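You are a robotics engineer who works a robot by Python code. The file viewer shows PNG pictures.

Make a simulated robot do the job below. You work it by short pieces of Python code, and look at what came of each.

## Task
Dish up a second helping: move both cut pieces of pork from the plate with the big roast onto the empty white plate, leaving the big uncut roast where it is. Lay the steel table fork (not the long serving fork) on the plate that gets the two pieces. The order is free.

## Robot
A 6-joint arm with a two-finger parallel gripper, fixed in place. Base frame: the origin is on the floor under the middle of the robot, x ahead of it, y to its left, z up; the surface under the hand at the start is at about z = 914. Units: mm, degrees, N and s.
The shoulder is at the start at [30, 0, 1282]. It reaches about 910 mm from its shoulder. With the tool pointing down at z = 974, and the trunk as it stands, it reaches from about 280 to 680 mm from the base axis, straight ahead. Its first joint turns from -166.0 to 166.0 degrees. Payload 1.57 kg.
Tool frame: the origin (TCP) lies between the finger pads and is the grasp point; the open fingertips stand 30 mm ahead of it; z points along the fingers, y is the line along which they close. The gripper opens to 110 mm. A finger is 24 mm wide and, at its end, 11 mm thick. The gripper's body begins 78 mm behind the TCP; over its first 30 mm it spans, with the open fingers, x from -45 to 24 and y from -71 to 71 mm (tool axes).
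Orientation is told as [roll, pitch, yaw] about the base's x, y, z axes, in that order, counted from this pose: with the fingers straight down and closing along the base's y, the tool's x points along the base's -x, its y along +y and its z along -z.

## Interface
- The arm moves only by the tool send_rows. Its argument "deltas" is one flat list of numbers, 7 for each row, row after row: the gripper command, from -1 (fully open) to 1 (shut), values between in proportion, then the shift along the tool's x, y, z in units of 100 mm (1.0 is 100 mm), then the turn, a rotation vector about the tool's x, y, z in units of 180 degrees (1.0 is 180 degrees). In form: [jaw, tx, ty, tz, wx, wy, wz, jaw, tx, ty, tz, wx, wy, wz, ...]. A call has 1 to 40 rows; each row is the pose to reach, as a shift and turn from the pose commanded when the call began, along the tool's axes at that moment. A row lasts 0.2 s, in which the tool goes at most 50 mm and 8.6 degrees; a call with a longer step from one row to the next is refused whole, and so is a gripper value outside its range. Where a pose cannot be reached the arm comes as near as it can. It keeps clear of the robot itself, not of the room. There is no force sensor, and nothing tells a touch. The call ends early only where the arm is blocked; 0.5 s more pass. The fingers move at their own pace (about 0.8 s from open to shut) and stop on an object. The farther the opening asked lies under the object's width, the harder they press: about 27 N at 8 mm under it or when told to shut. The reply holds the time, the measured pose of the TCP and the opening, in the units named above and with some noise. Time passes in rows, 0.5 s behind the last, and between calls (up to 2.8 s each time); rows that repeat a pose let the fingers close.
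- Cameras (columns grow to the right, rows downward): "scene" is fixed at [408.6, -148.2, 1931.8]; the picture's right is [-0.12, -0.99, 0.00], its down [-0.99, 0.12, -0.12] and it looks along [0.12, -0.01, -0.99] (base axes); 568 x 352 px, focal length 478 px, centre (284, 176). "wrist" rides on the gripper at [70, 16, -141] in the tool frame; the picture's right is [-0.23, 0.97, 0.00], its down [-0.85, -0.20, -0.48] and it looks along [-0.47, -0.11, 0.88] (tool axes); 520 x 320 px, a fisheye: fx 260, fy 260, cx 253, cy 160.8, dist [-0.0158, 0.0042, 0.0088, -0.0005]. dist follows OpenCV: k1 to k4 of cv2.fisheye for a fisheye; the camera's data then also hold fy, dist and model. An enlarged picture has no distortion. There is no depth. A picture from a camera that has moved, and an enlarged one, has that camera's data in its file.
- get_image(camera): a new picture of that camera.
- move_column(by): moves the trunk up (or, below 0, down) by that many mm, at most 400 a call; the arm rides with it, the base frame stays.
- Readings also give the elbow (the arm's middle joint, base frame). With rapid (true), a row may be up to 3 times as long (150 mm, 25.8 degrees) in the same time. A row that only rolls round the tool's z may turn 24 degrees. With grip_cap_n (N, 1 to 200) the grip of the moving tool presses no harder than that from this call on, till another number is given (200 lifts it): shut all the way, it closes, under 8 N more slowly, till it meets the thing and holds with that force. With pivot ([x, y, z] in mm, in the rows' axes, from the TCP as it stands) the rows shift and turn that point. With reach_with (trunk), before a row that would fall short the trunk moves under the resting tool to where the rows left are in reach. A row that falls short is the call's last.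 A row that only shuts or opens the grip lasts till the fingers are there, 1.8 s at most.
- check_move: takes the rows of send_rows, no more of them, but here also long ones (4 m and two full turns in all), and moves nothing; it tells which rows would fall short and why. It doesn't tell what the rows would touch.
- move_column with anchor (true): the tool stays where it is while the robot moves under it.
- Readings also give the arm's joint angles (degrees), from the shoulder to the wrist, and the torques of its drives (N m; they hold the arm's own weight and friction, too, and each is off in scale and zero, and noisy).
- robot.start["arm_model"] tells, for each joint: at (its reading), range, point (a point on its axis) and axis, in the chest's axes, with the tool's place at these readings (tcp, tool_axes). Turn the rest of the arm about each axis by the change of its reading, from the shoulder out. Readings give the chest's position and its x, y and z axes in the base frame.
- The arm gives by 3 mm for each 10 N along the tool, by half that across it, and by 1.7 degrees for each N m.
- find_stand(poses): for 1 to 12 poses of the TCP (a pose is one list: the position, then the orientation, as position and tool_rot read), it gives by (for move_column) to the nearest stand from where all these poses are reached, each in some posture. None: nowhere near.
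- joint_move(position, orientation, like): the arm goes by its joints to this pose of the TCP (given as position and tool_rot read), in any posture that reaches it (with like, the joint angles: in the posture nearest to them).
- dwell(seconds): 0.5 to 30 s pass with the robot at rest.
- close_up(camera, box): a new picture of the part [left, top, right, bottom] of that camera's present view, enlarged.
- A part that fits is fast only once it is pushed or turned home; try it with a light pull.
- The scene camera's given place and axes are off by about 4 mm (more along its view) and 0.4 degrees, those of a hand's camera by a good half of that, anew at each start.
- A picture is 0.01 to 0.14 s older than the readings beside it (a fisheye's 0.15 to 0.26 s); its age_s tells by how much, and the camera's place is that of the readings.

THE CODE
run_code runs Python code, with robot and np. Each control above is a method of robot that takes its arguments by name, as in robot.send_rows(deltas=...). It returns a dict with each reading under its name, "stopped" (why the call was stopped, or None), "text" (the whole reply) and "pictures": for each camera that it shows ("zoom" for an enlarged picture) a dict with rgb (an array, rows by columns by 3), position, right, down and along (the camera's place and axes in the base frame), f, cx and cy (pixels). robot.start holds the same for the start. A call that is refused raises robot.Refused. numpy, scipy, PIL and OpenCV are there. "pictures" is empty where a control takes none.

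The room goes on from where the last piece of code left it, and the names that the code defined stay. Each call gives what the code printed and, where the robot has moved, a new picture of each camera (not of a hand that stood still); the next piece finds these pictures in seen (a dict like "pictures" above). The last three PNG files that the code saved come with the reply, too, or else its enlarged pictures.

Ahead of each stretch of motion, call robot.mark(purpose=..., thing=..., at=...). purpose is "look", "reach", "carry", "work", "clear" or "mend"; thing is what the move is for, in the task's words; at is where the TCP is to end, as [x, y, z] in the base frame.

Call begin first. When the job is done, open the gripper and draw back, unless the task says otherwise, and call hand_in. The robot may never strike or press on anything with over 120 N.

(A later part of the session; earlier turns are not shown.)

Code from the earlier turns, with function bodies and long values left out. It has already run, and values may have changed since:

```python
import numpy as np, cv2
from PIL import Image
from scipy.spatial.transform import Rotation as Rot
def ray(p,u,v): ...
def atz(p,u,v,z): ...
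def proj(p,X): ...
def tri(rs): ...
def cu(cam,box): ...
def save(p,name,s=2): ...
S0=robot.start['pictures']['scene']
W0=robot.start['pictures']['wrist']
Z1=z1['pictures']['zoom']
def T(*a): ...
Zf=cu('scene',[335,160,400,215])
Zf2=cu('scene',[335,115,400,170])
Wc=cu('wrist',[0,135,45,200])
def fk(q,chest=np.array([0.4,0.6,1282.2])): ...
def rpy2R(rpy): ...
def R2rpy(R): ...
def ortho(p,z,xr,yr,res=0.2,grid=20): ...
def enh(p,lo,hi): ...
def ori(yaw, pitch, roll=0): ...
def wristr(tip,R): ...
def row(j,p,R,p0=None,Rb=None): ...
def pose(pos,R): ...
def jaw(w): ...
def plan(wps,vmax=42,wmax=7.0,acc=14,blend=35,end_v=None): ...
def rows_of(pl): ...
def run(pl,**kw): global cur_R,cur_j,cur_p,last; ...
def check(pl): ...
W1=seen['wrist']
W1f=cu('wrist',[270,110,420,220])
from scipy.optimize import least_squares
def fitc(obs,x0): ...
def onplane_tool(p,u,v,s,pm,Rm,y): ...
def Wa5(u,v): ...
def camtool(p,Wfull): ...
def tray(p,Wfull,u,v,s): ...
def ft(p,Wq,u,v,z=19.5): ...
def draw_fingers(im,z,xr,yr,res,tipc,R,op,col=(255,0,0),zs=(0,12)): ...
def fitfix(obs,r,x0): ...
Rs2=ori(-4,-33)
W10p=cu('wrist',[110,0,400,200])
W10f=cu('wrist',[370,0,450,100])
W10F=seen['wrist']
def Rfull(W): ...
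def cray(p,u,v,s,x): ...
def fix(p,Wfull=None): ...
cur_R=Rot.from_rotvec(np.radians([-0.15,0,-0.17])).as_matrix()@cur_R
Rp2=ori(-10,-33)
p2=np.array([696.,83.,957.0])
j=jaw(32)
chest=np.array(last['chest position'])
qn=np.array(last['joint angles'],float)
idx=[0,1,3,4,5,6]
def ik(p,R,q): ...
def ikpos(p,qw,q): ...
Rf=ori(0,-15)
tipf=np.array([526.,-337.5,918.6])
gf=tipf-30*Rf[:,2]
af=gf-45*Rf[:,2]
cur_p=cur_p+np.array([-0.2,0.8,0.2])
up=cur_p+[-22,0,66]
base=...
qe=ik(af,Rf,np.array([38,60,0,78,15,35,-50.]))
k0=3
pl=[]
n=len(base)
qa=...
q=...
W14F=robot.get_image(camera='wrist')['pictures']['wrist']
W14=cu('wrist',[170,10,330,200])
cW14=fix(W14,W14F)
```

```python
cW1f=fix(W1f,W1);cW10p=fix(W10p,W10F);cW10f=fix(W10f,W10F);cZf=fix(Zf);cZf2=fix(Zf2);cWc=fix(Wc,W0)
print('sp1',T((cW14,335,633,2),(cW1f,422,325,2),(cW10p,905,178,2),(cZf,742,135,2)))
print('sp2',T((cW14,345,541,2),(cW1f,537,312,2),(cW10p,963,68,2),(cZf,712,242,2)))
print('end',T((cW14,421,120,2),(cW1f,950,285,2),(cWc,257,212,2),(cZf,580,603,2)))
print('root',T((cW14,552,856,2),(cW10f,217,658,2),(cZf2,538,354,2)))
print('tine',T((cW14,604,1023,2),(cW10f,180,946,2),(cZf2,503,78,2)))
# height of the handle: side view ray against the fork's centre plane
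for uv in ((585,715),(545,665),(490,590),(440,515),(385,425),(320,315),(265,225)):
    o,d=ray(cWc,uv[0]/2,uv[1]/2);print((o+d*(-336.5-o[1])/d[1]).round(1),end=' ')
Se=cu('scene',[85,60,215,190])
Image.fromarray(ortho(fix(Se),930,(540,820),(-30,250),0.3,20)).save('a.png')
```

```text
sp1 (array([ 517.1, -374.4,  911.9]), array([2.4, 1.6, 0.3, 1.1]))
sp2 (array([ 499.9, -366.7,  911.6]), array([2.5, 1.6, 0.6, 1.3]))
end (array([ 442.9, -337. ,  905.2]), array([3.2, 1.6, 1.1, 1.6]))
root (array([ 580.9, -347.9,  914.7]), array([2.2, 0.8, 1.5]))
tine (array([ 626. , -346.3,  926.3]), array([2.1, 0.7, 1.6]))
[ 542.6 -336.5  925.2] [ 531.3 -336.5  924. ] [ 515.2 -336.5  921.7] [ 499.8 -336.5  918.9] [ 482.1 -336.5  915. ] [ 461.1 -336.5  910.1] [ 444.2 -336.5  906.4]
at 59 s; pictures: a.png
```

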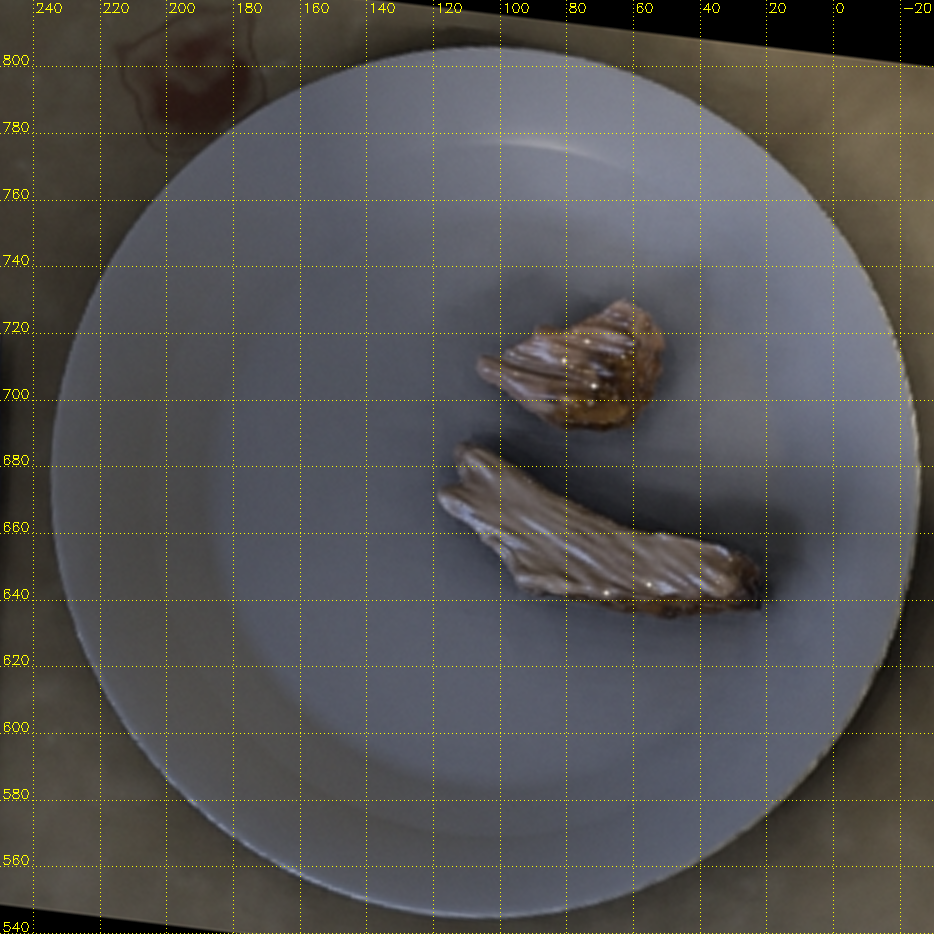

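```python
pm=np.array(last['position']);cur_p=cur_p+0.8*(pm-cur_p)
tipf=np.array([526.,-335.5,918.2]);gf=tipf-30*Rf[:,2]
pl=plan([(gf,Rf,jaw(30),12)],acc=6)
pl+=[(1.0,gf,Rf)]*3
if check(pl):
    robot.mark(purpose='reach',thing='steel table fork',at=[float(x) for x in gf])
    run(pl)
    W15=cu('wrist',[170,10,330,200]);save(W15,'a.png')
```

```text
9 rows: every row is in reach
t: 61.3
position: [517.8, -335.7, 945.9]
tool_rot: [0.1, -15.2, -0.2]
opening: 8.4
joint angles: [38.3, 62.9, 0.0, 80.1, 13.7, 30.8, -64.4]
joint torques: [-0.25, -23.17, 1.24, -5.68, 0.04, -0.1, 0.21]
elbow: [281.6, -200.5, 1412.5]
joints allow a turn about the tool's z of: [230.0, -110.0]
trunk travel left (down, up): [-281.0, 309.0]
chest position: [0.4, -0.2, 1288.7]
chest axes: [[1.0, 0.0, 0.0], [0.0, 1.0, 0.0], [0.0, 0.0, 1.0]]
err [-0.4 -0.2 -1.3] [ 0.1 -0.2 -0.2]
at 61 s; pictures: scene, wrist, a.png
```

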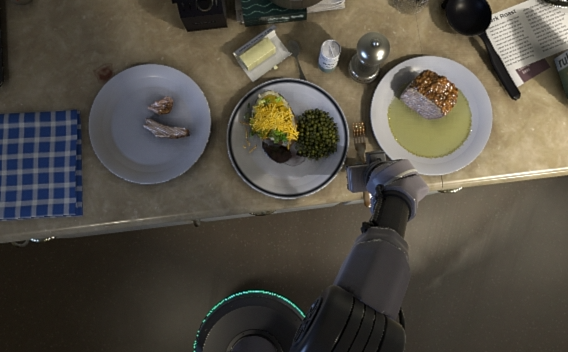

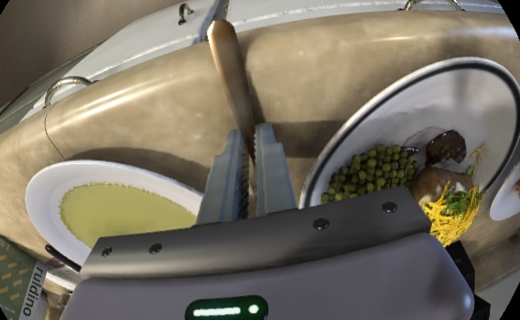

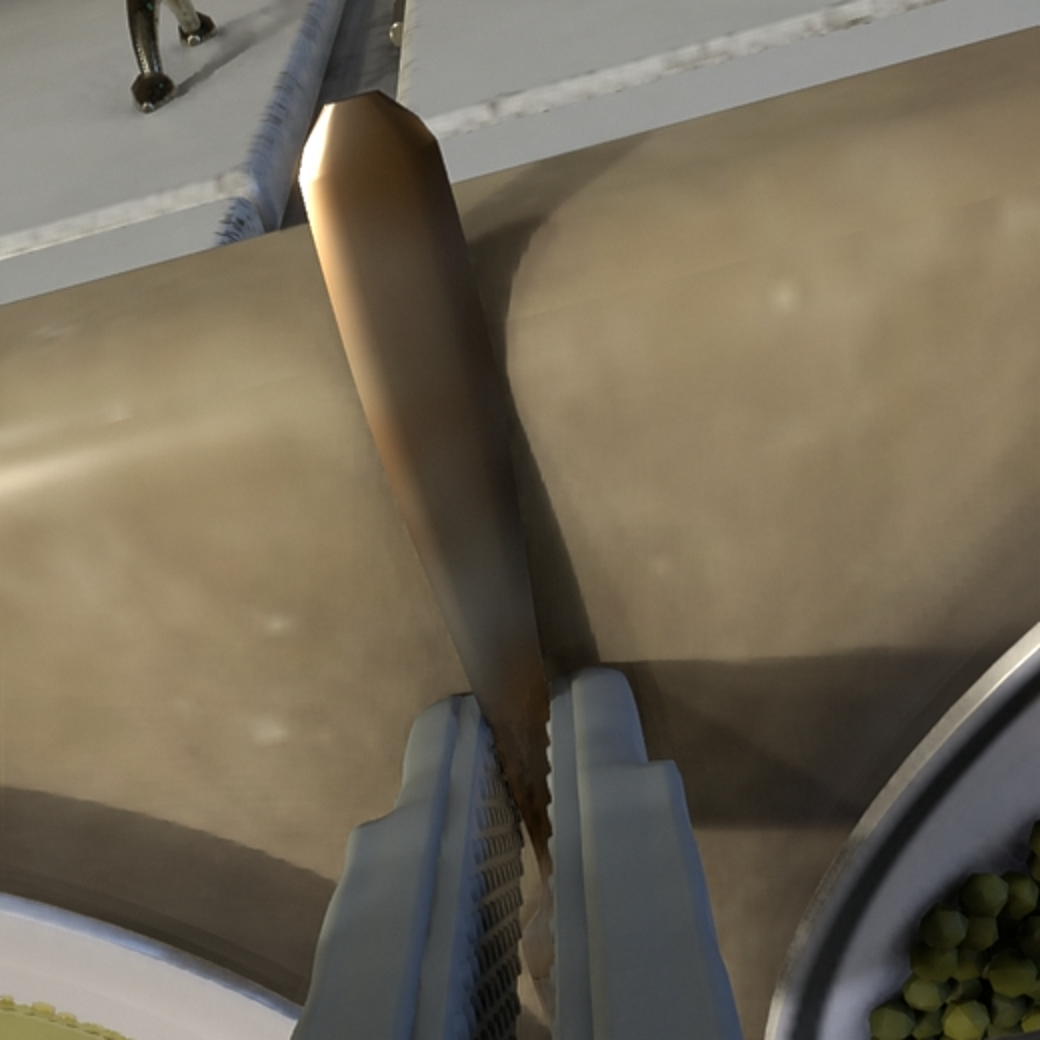

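```python
l3=gf+np.array([3,0,68.])
pl=plan([(l3,Rf,1.0,20)],acc=6)
if check(pl):
    robot.mark(purpose='carry',thing='steel table fork',at=[654.,152.,956.])
    run(pl)
    W16=cu('wrist',[170,10,330,200]);save(W16,'a.png')
    Sf=cu('scene',[325,105,415,215]);save(Sf,'b.png')
```

```text
7 rows: every row is in reach
t: 63.1
position: [522.3, -335.1, 1014.5]
tool_rot: [0.1, -14.8, 0.0]
opening: 8.4
joint angles: [38.0, 54.9, 0.0, 81.9, 7.3, 37.8, -61.1]
joint torques: [0.16, -22.62, 0.71, -6.89, 0.12, -0.07, 0.12]
elbow: [270.8, -187.2, 1454.1]
joints allow a turn about the tool's z of: [230.0, -110.0]
trunk travel left (down, up): [-281.0, 309.0]
chest position: [0.5, -0.2, 1288.7]
chest axes: [[1.0, 0.0, -0.0001], [0.0, 1.0, 0.0], [0.0001, 0.0, 1.0]]
err [ 1.1  0.4 -0.7] [0.1 0.2 0. ]
at 63 s; pictures: scene, wrist, a.png, b.png
```

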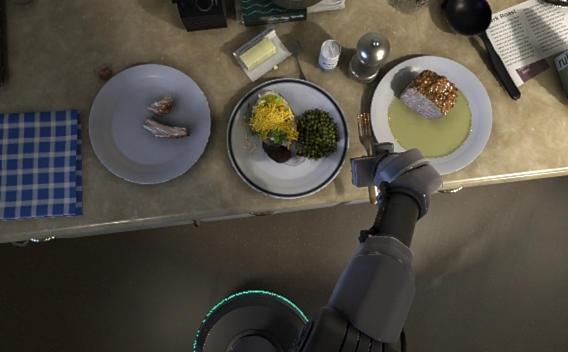

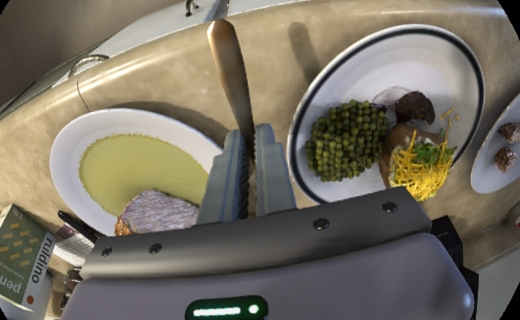

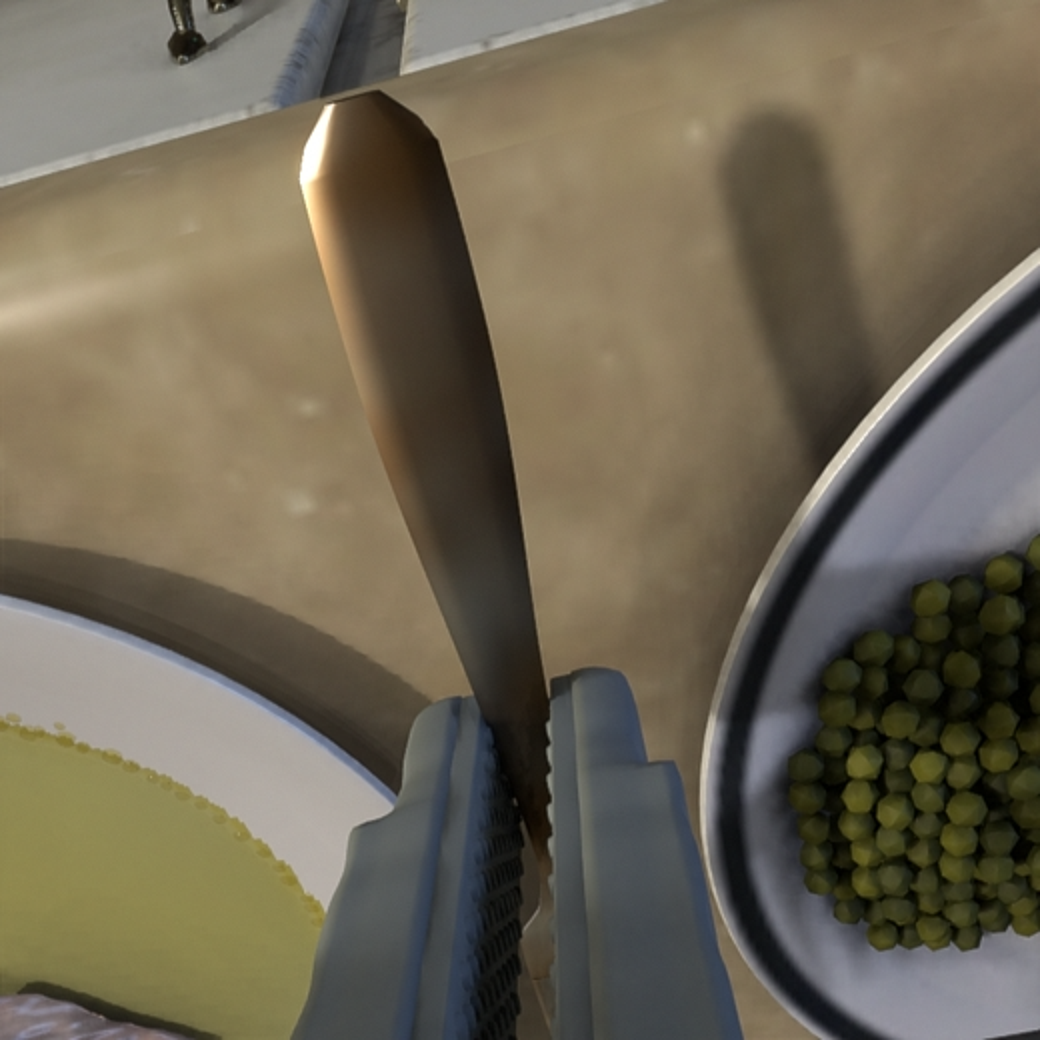

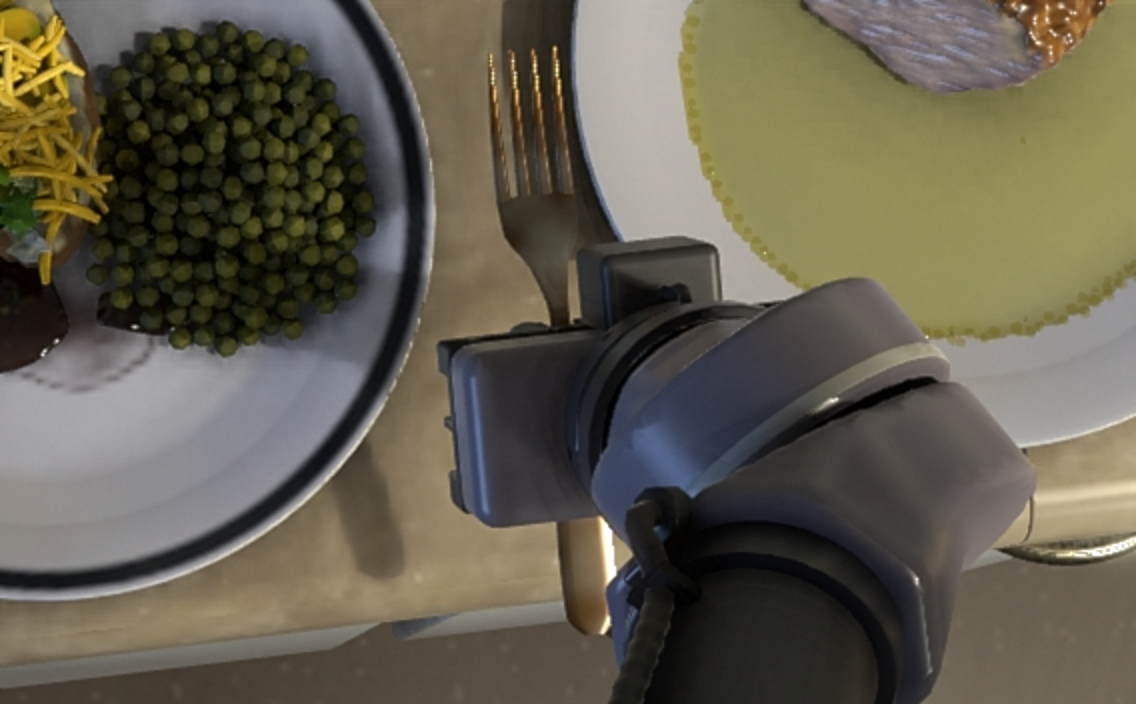

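```python
F=np.array([(443,4,903.5),(450,8,905),(461,8,907.5),(482,8,912.5),(500,6,916),(515,4,919),(543,3,922.5),(570,12,914),(582,12,912.7),(600,12,915),(615,11,920),(626,11,925)],float)
Fp=np.array([[x-517.8,s*w,z-945.9] for x,w,z in F for s in (-1,1)])
Ft=Fp@ori(0,-15.2)
def plate_z(P):
    r=np.hypot(P[:,0]-675,P[:,1]-104);return np.interp(r,[0,85,104,130],[920,920,928,936.5])
best=[]
for x in range(640,672,3):
  for pit in np.arange(-15,-2,0.5):
    R=ori(0,pit);P_=Ft@R.T+[x,151,0];z=(plate_z(P_)-P_[:,2]).max()
    com=z+(R@(ori(0,-15.2).T@[2,0,-25]))[2];best.append((round(com,2),x,pit,round(z,1)))
for x in range(640,672,3): print(min(b for b in best if b[1]==x))
_,x,pit,z=min(best)
Rp3=ori(0,pit);p3=np.array([x,151.,z+1.0])
print(p3,pit,(Ft@Rp3.T+p3)[[1,-1]].round(1),((Ft@Rp3.T+p3)[:,2]-plate_z(Ft@Rp3.T+p3)).round(1),(p3+Rp3@[12,0,30]).round(1))
pl=plan([(np.array([535,-285,1048.]),Rf,1.0),(np.array([p3[0]-12,112,1042.]),Rp3,1.0),(p3+[0,0,28],Rp3,1.0,20),(p3,Rp3,1.0,8)],vmax=38,acc=8,blend=28)
q=np.array(last['joint angles'],float)
for jj,p,R in pl:
    q=ik(p,R,q);print(p.round(),q.round()[4:])
check(pl)
```

```text
(np.float64(939.6), 640, np.float64(-5.5), np.float64(964.6))
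(np.float64(939.31), 643, np.float64(-6.0), np.float64(964.3))
(np.float64(938.65), 646, np.float64(-6.0), np.float64(963.6))
(np.float64(938.14), 649, np.float64(-6.5), np.float64(963.2))
(np.float64(937.87), 652, np.float64(-7.0), np.float64(962.9))
(np.float64(937.6), 655, np.float64(-7.5), np.float64(962.6))
(np.float64(937.62), 658, np.float64(-8.0), np.float64(962.7))
(np.float64(937.65), 661, np.float64(-8.5), np.float64(962.7))
(np.float64(937.32), 664, np.float64(-9.5), np.float64(962.4))
(np.float64(937.37), 667, np.float64(-10.5), np.float64(962.4))
(np.float64(936.89), 670, np.float64(-11.0), np.float64(962.0))
[670. 151. 963.] -11.0 [[592.3 155.  926.2]
 [776.4 162.  934.2]] [ 2.7  1.1  7.1  3.6  8.9  8.9 12.3 12.3 14.5 14.5 16.4 16.4 17.8 17.8
  7.4  7.4  5.2  5.2  6.2  1.9  5.   1.   5.1  2. ] [663.9 151.  931.3]
[ 522. -332. 1018.] [  8.  37. -61.]
[ 525. -322. 1024.] [  8.  37. -60.]
[ 529. -307. 1034.] [  7.  37. -58.]
[ 535. -284. 1044.] [  6.  36. -55.]
[ 545. -253. 1048.] [  5.  35. -50.]
[ 556. -218. 1047.] [  4.  34. -44.]
[ 566. -184. 1046.] [  2.  33. -38.]
[ 577. -149. 1046.] [ -0.  33. -32.]
[ 588. -114. 1045.] [ -2.  33. -26.]
[ 599.  -79. 1045.] [ -5.  34. -21.]
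[ 610.  -44. 1044.] [ -7.  36. -16.]
[ 620.   -9. 1044.] [ -9.  38. -11.]
[ 631.   25. 1043.] [-12.  41.  -7.]
[ 642.   60. 1043.] [-14.  45.  -4.]
[ 651.   89. 1042.] [-15.  48.  -2.]
[ 657.  109. 1037.] [-16.  50.  -0.]
[ 661.  123. 1027.] [-17.  51.   1.]
[ 665.  135. 1012.] [-17.  51.   2.]
[668. 143. 998.] [-17.  51.   3.]
[669. 147. 989.] [-17.  51.   3.]
[670. 150. 982.] [-17.  51.   4.]
[670. 151. 974.] [-17.  50.   4.]
[670. 151. 967.] [-17.  50.   4.]
[670. 151. 963.] [-17.  49.   4.]
24 rows: every row is in reach
at 63 s; pictures: scene, wrist
```

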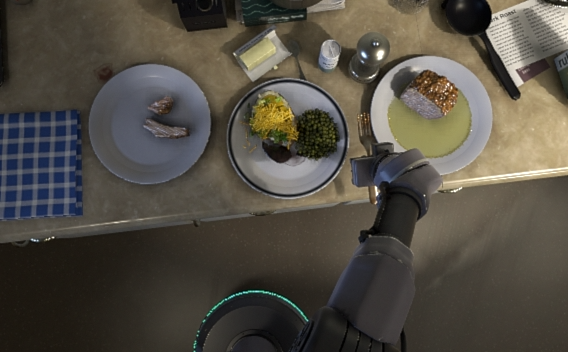

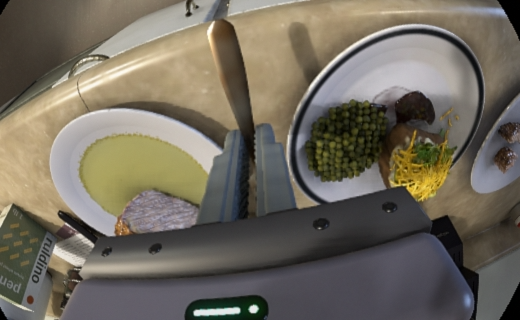

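```python
Rp3=ori(0,-8.3);P_=Ft@Rp3.T+[658,148,0];z=(plate_z(P_)-P_[:,2]).max();print(z)
p3=np.array([658.,148.,z-0.3])
cur_p=cur_p+np.array([0.4,0.1,-0.8])
pl=plan([(np.array([535,-285,1048.]),Rf,1.0),(np.array([p3[0]-10,118,1042.]),Rp3,1.0),(p3+[0,0,28],Rp3,1.0,20),(p3,Rp3,1.0,8)],vmax=38,acc=8,blend=28)
if check(pl):
    robot.mark(purpose='carry',thing='steel table fork',at=[float(x) for x in p3])
    run(pl)
    W17=cu('wrist',[170,10,330,200]);save(W17,'a.png')
    Sg2=cu('scene',[85,60,215,190]);save(Sg2,'b.png')
```

```text
962.2987230012774
23 rows: every row is in reach
t: 68.0
position: [658.4, 147.6, 962.4]
tool_rot: [0.1, -8.3, 0.4]
opening: 8.4
joint angles: [-14.0, 71.0, 0.0, 56.2, -16.2, 52.2, 1.6]
joint torques: [0.16, -24.99, 1.23, -7.43, -0.07, -0.14, 0.13]
elbow: [354.1, 81.3, 1365.8]
joints allow a turn about the tool's z of: [170.0, -170.0]
trunk travel left (down, up): [-281.0, 309.0]
chest position: [0.4, -0.2, 1288.7]
chest axes: [[1.0, 0.0, 0.0], [0.0, 1.0, 0.0], [0.0, 0.0, 1.0]]
err [ 0.4 -0.4  0.4] [0.1 0.  0.4]
at 68 s; pictures: scene, wrist, a.png, b.png
```

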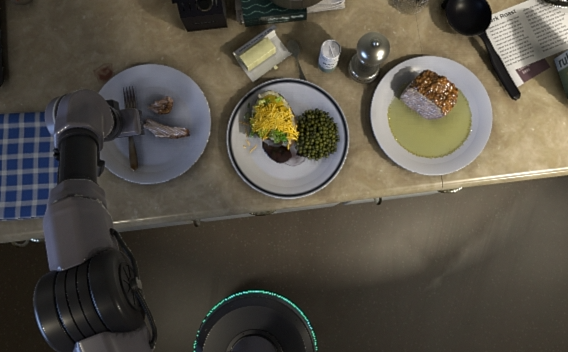

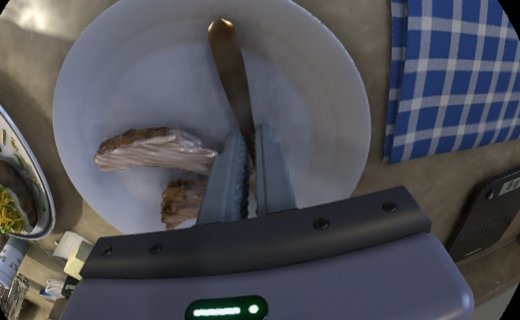

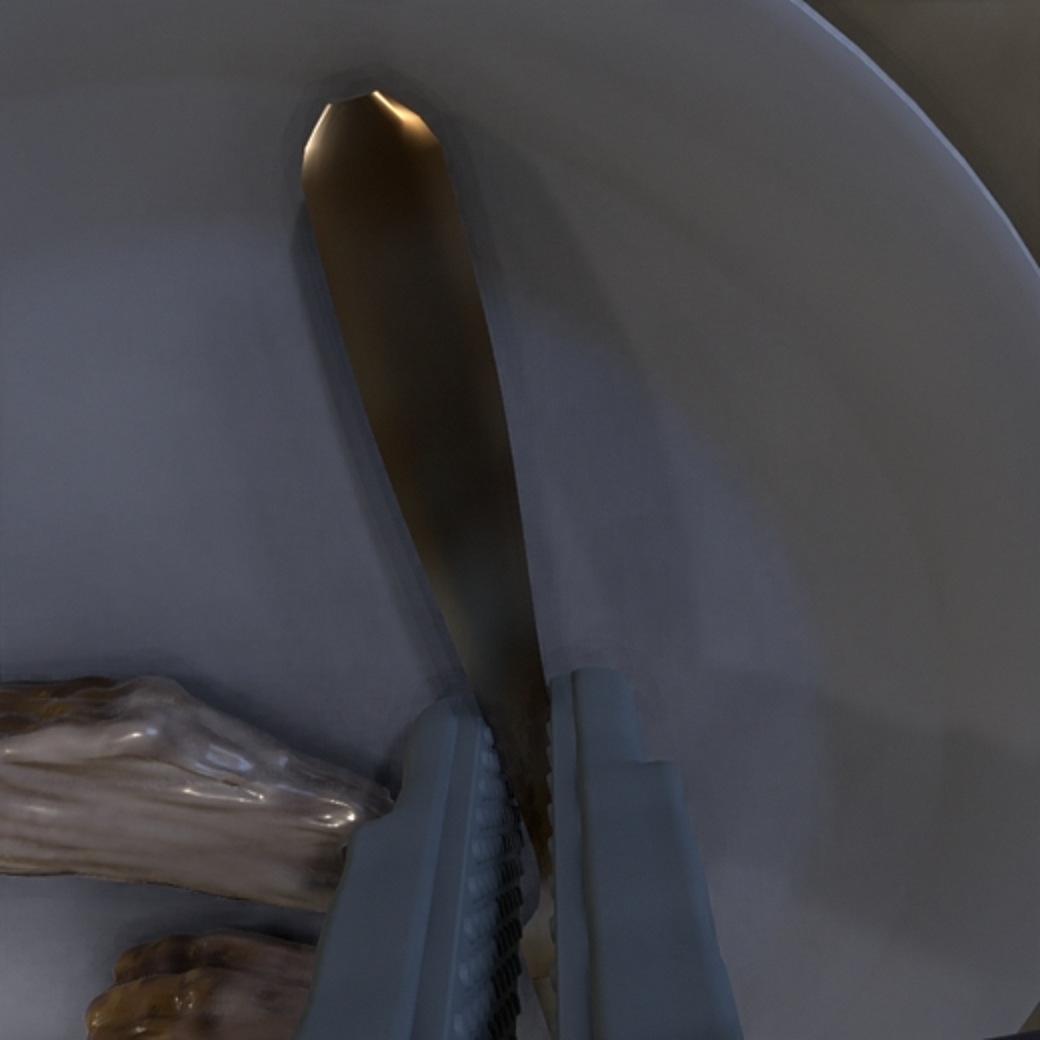

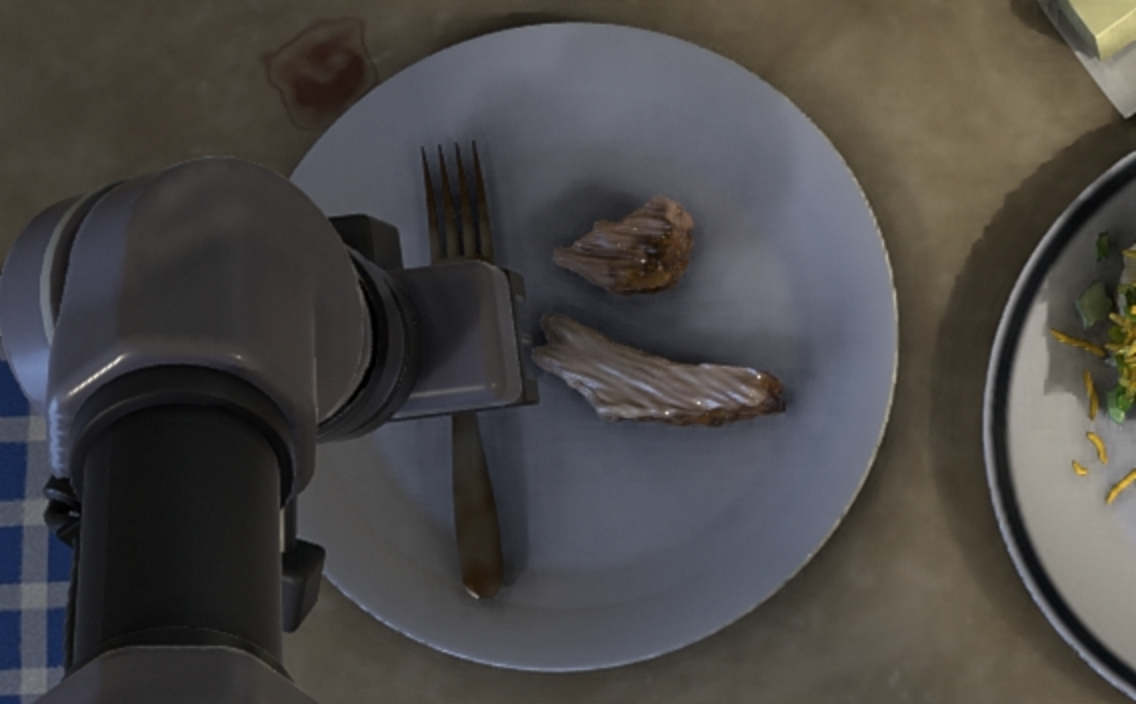

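```python
end=np.array([560.,205.,1110.])
cur_j=jaw(26)
pl=[(jaw(26),p3,Rp3)]*3+plan([(p3+[-5,0,55],Rp3,jaw(26),18),(end,Rp3,-1.0)],blend=20,acc=8)
if check(pl):
    robot.mark(purpose='clear',thing='steel table fork',at=[float(x) for x in end])
    run(pl)
    A=cu('scene',[85,60,215,190]);save(A,'a.png')
    B=cu('scene',[370,50,500,180])
    Image.fromarray(np.vstack([Z1['rgb'],B['rgb']])).resize((852,1056),Image.BICUBIC).save('b.png')
    C=robot.get_image(camera='scene')['pictures']['scene']
    Image.fromarray(np.vstack([S0['rgb'],C['rgb']])).resize((1022,1267),Image.BICUBIC).save('c.png')
```

```text
14 rows: every row is in reach
t: 71.8
position: [560.0, 204.7, 1110.2]
tool_rot: [-0.1, -8.5, -0.2]
opening: 107.6
joint angles: [-22.6, 43.0, 0.0, 84.4, -18.4, 52.4, 11.9]
joint torques: [-0.31, -19.81, 1.16, -7.27, -0.09, -0.07, 0.12]
elbow: [271.7, 99.6, 1515.8]
joints allow a turn about the tool's z of: [160.0, -180.0]
trunk travel left (down, up): [-281.0, 309.0]
chest position: [0.4, -0.2, 1288.7]
chest axes: [[1.0, 0.0, 0.0], [0.0, 1.0, 0.0], [0.0, 0.0, 1.0]]
err [ 0.  -0.3  0.2] [-0.1 -0.2 -0.2]
at 72 s; pictures: scene, wrist, a.png, b.png, c.png
```

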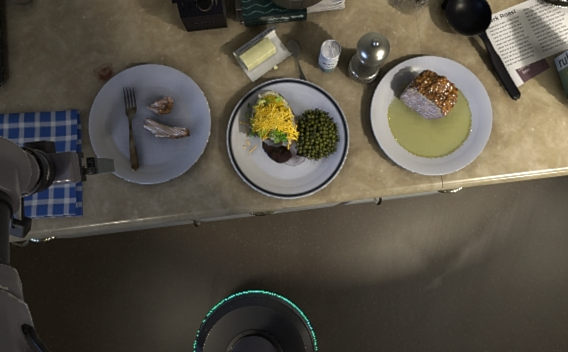

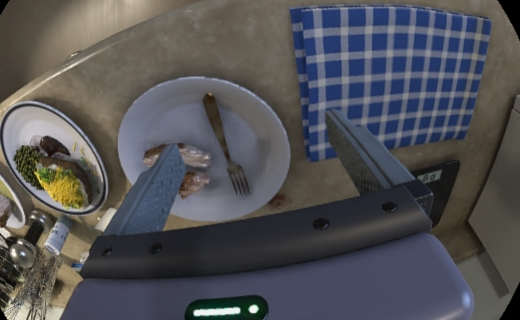

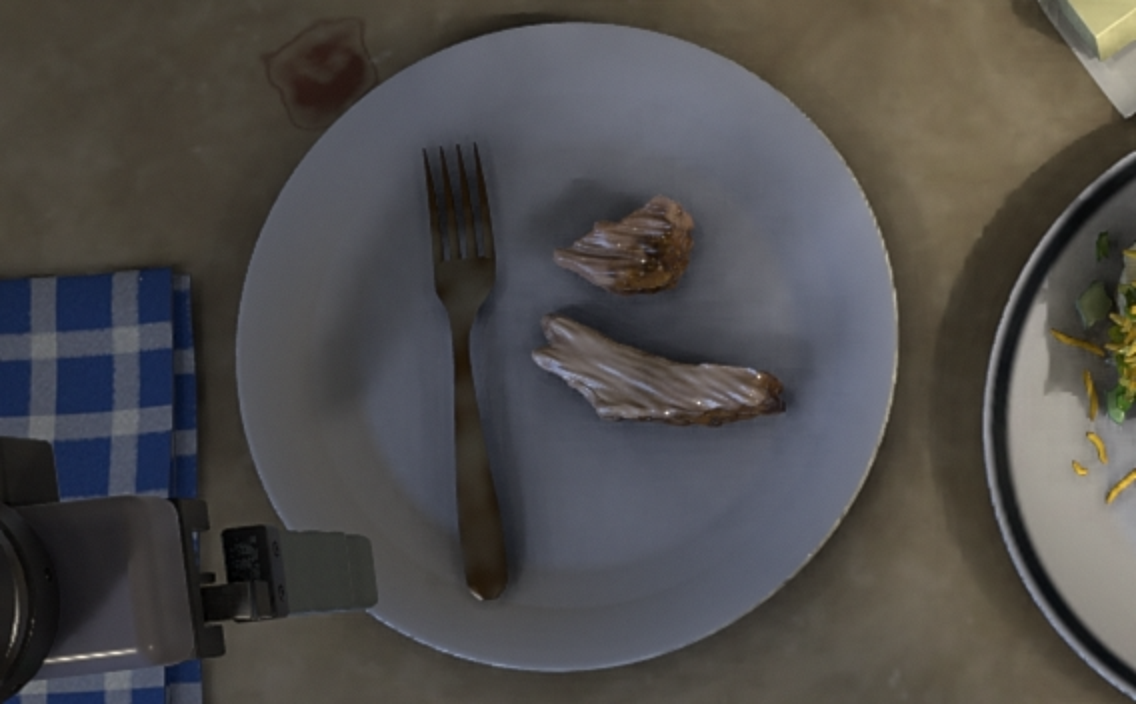

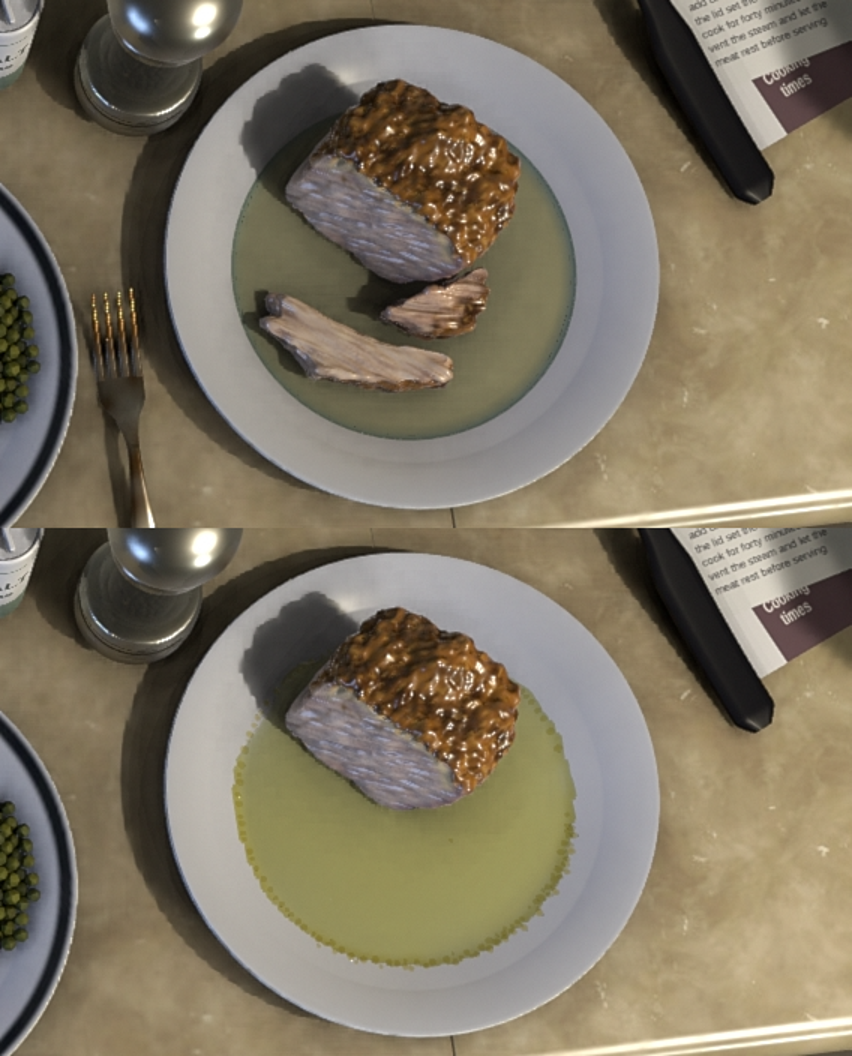

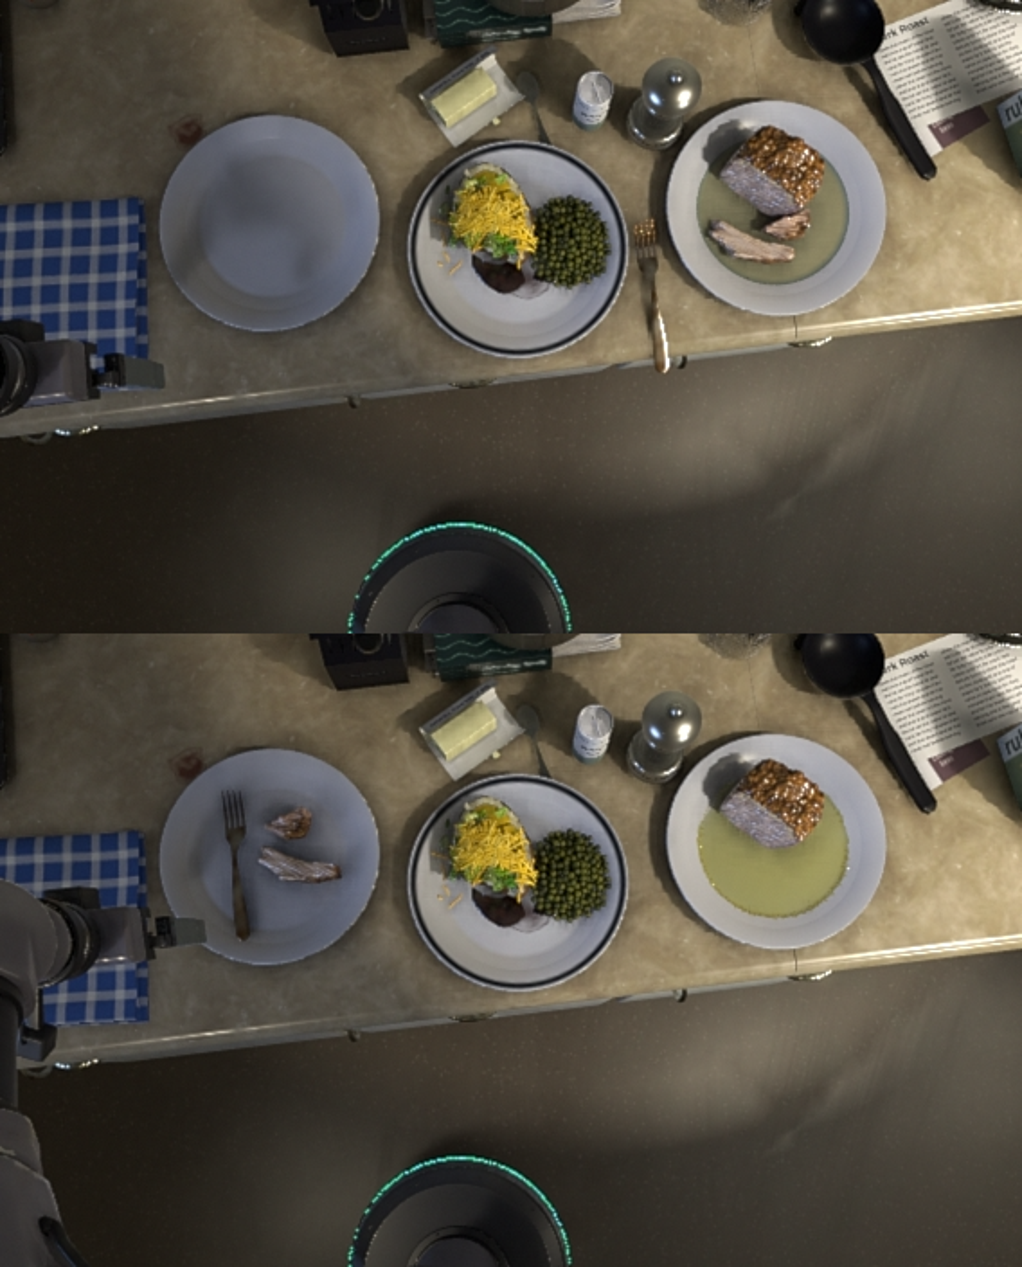

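Request:
hand_in()

```text
Handed in.
```

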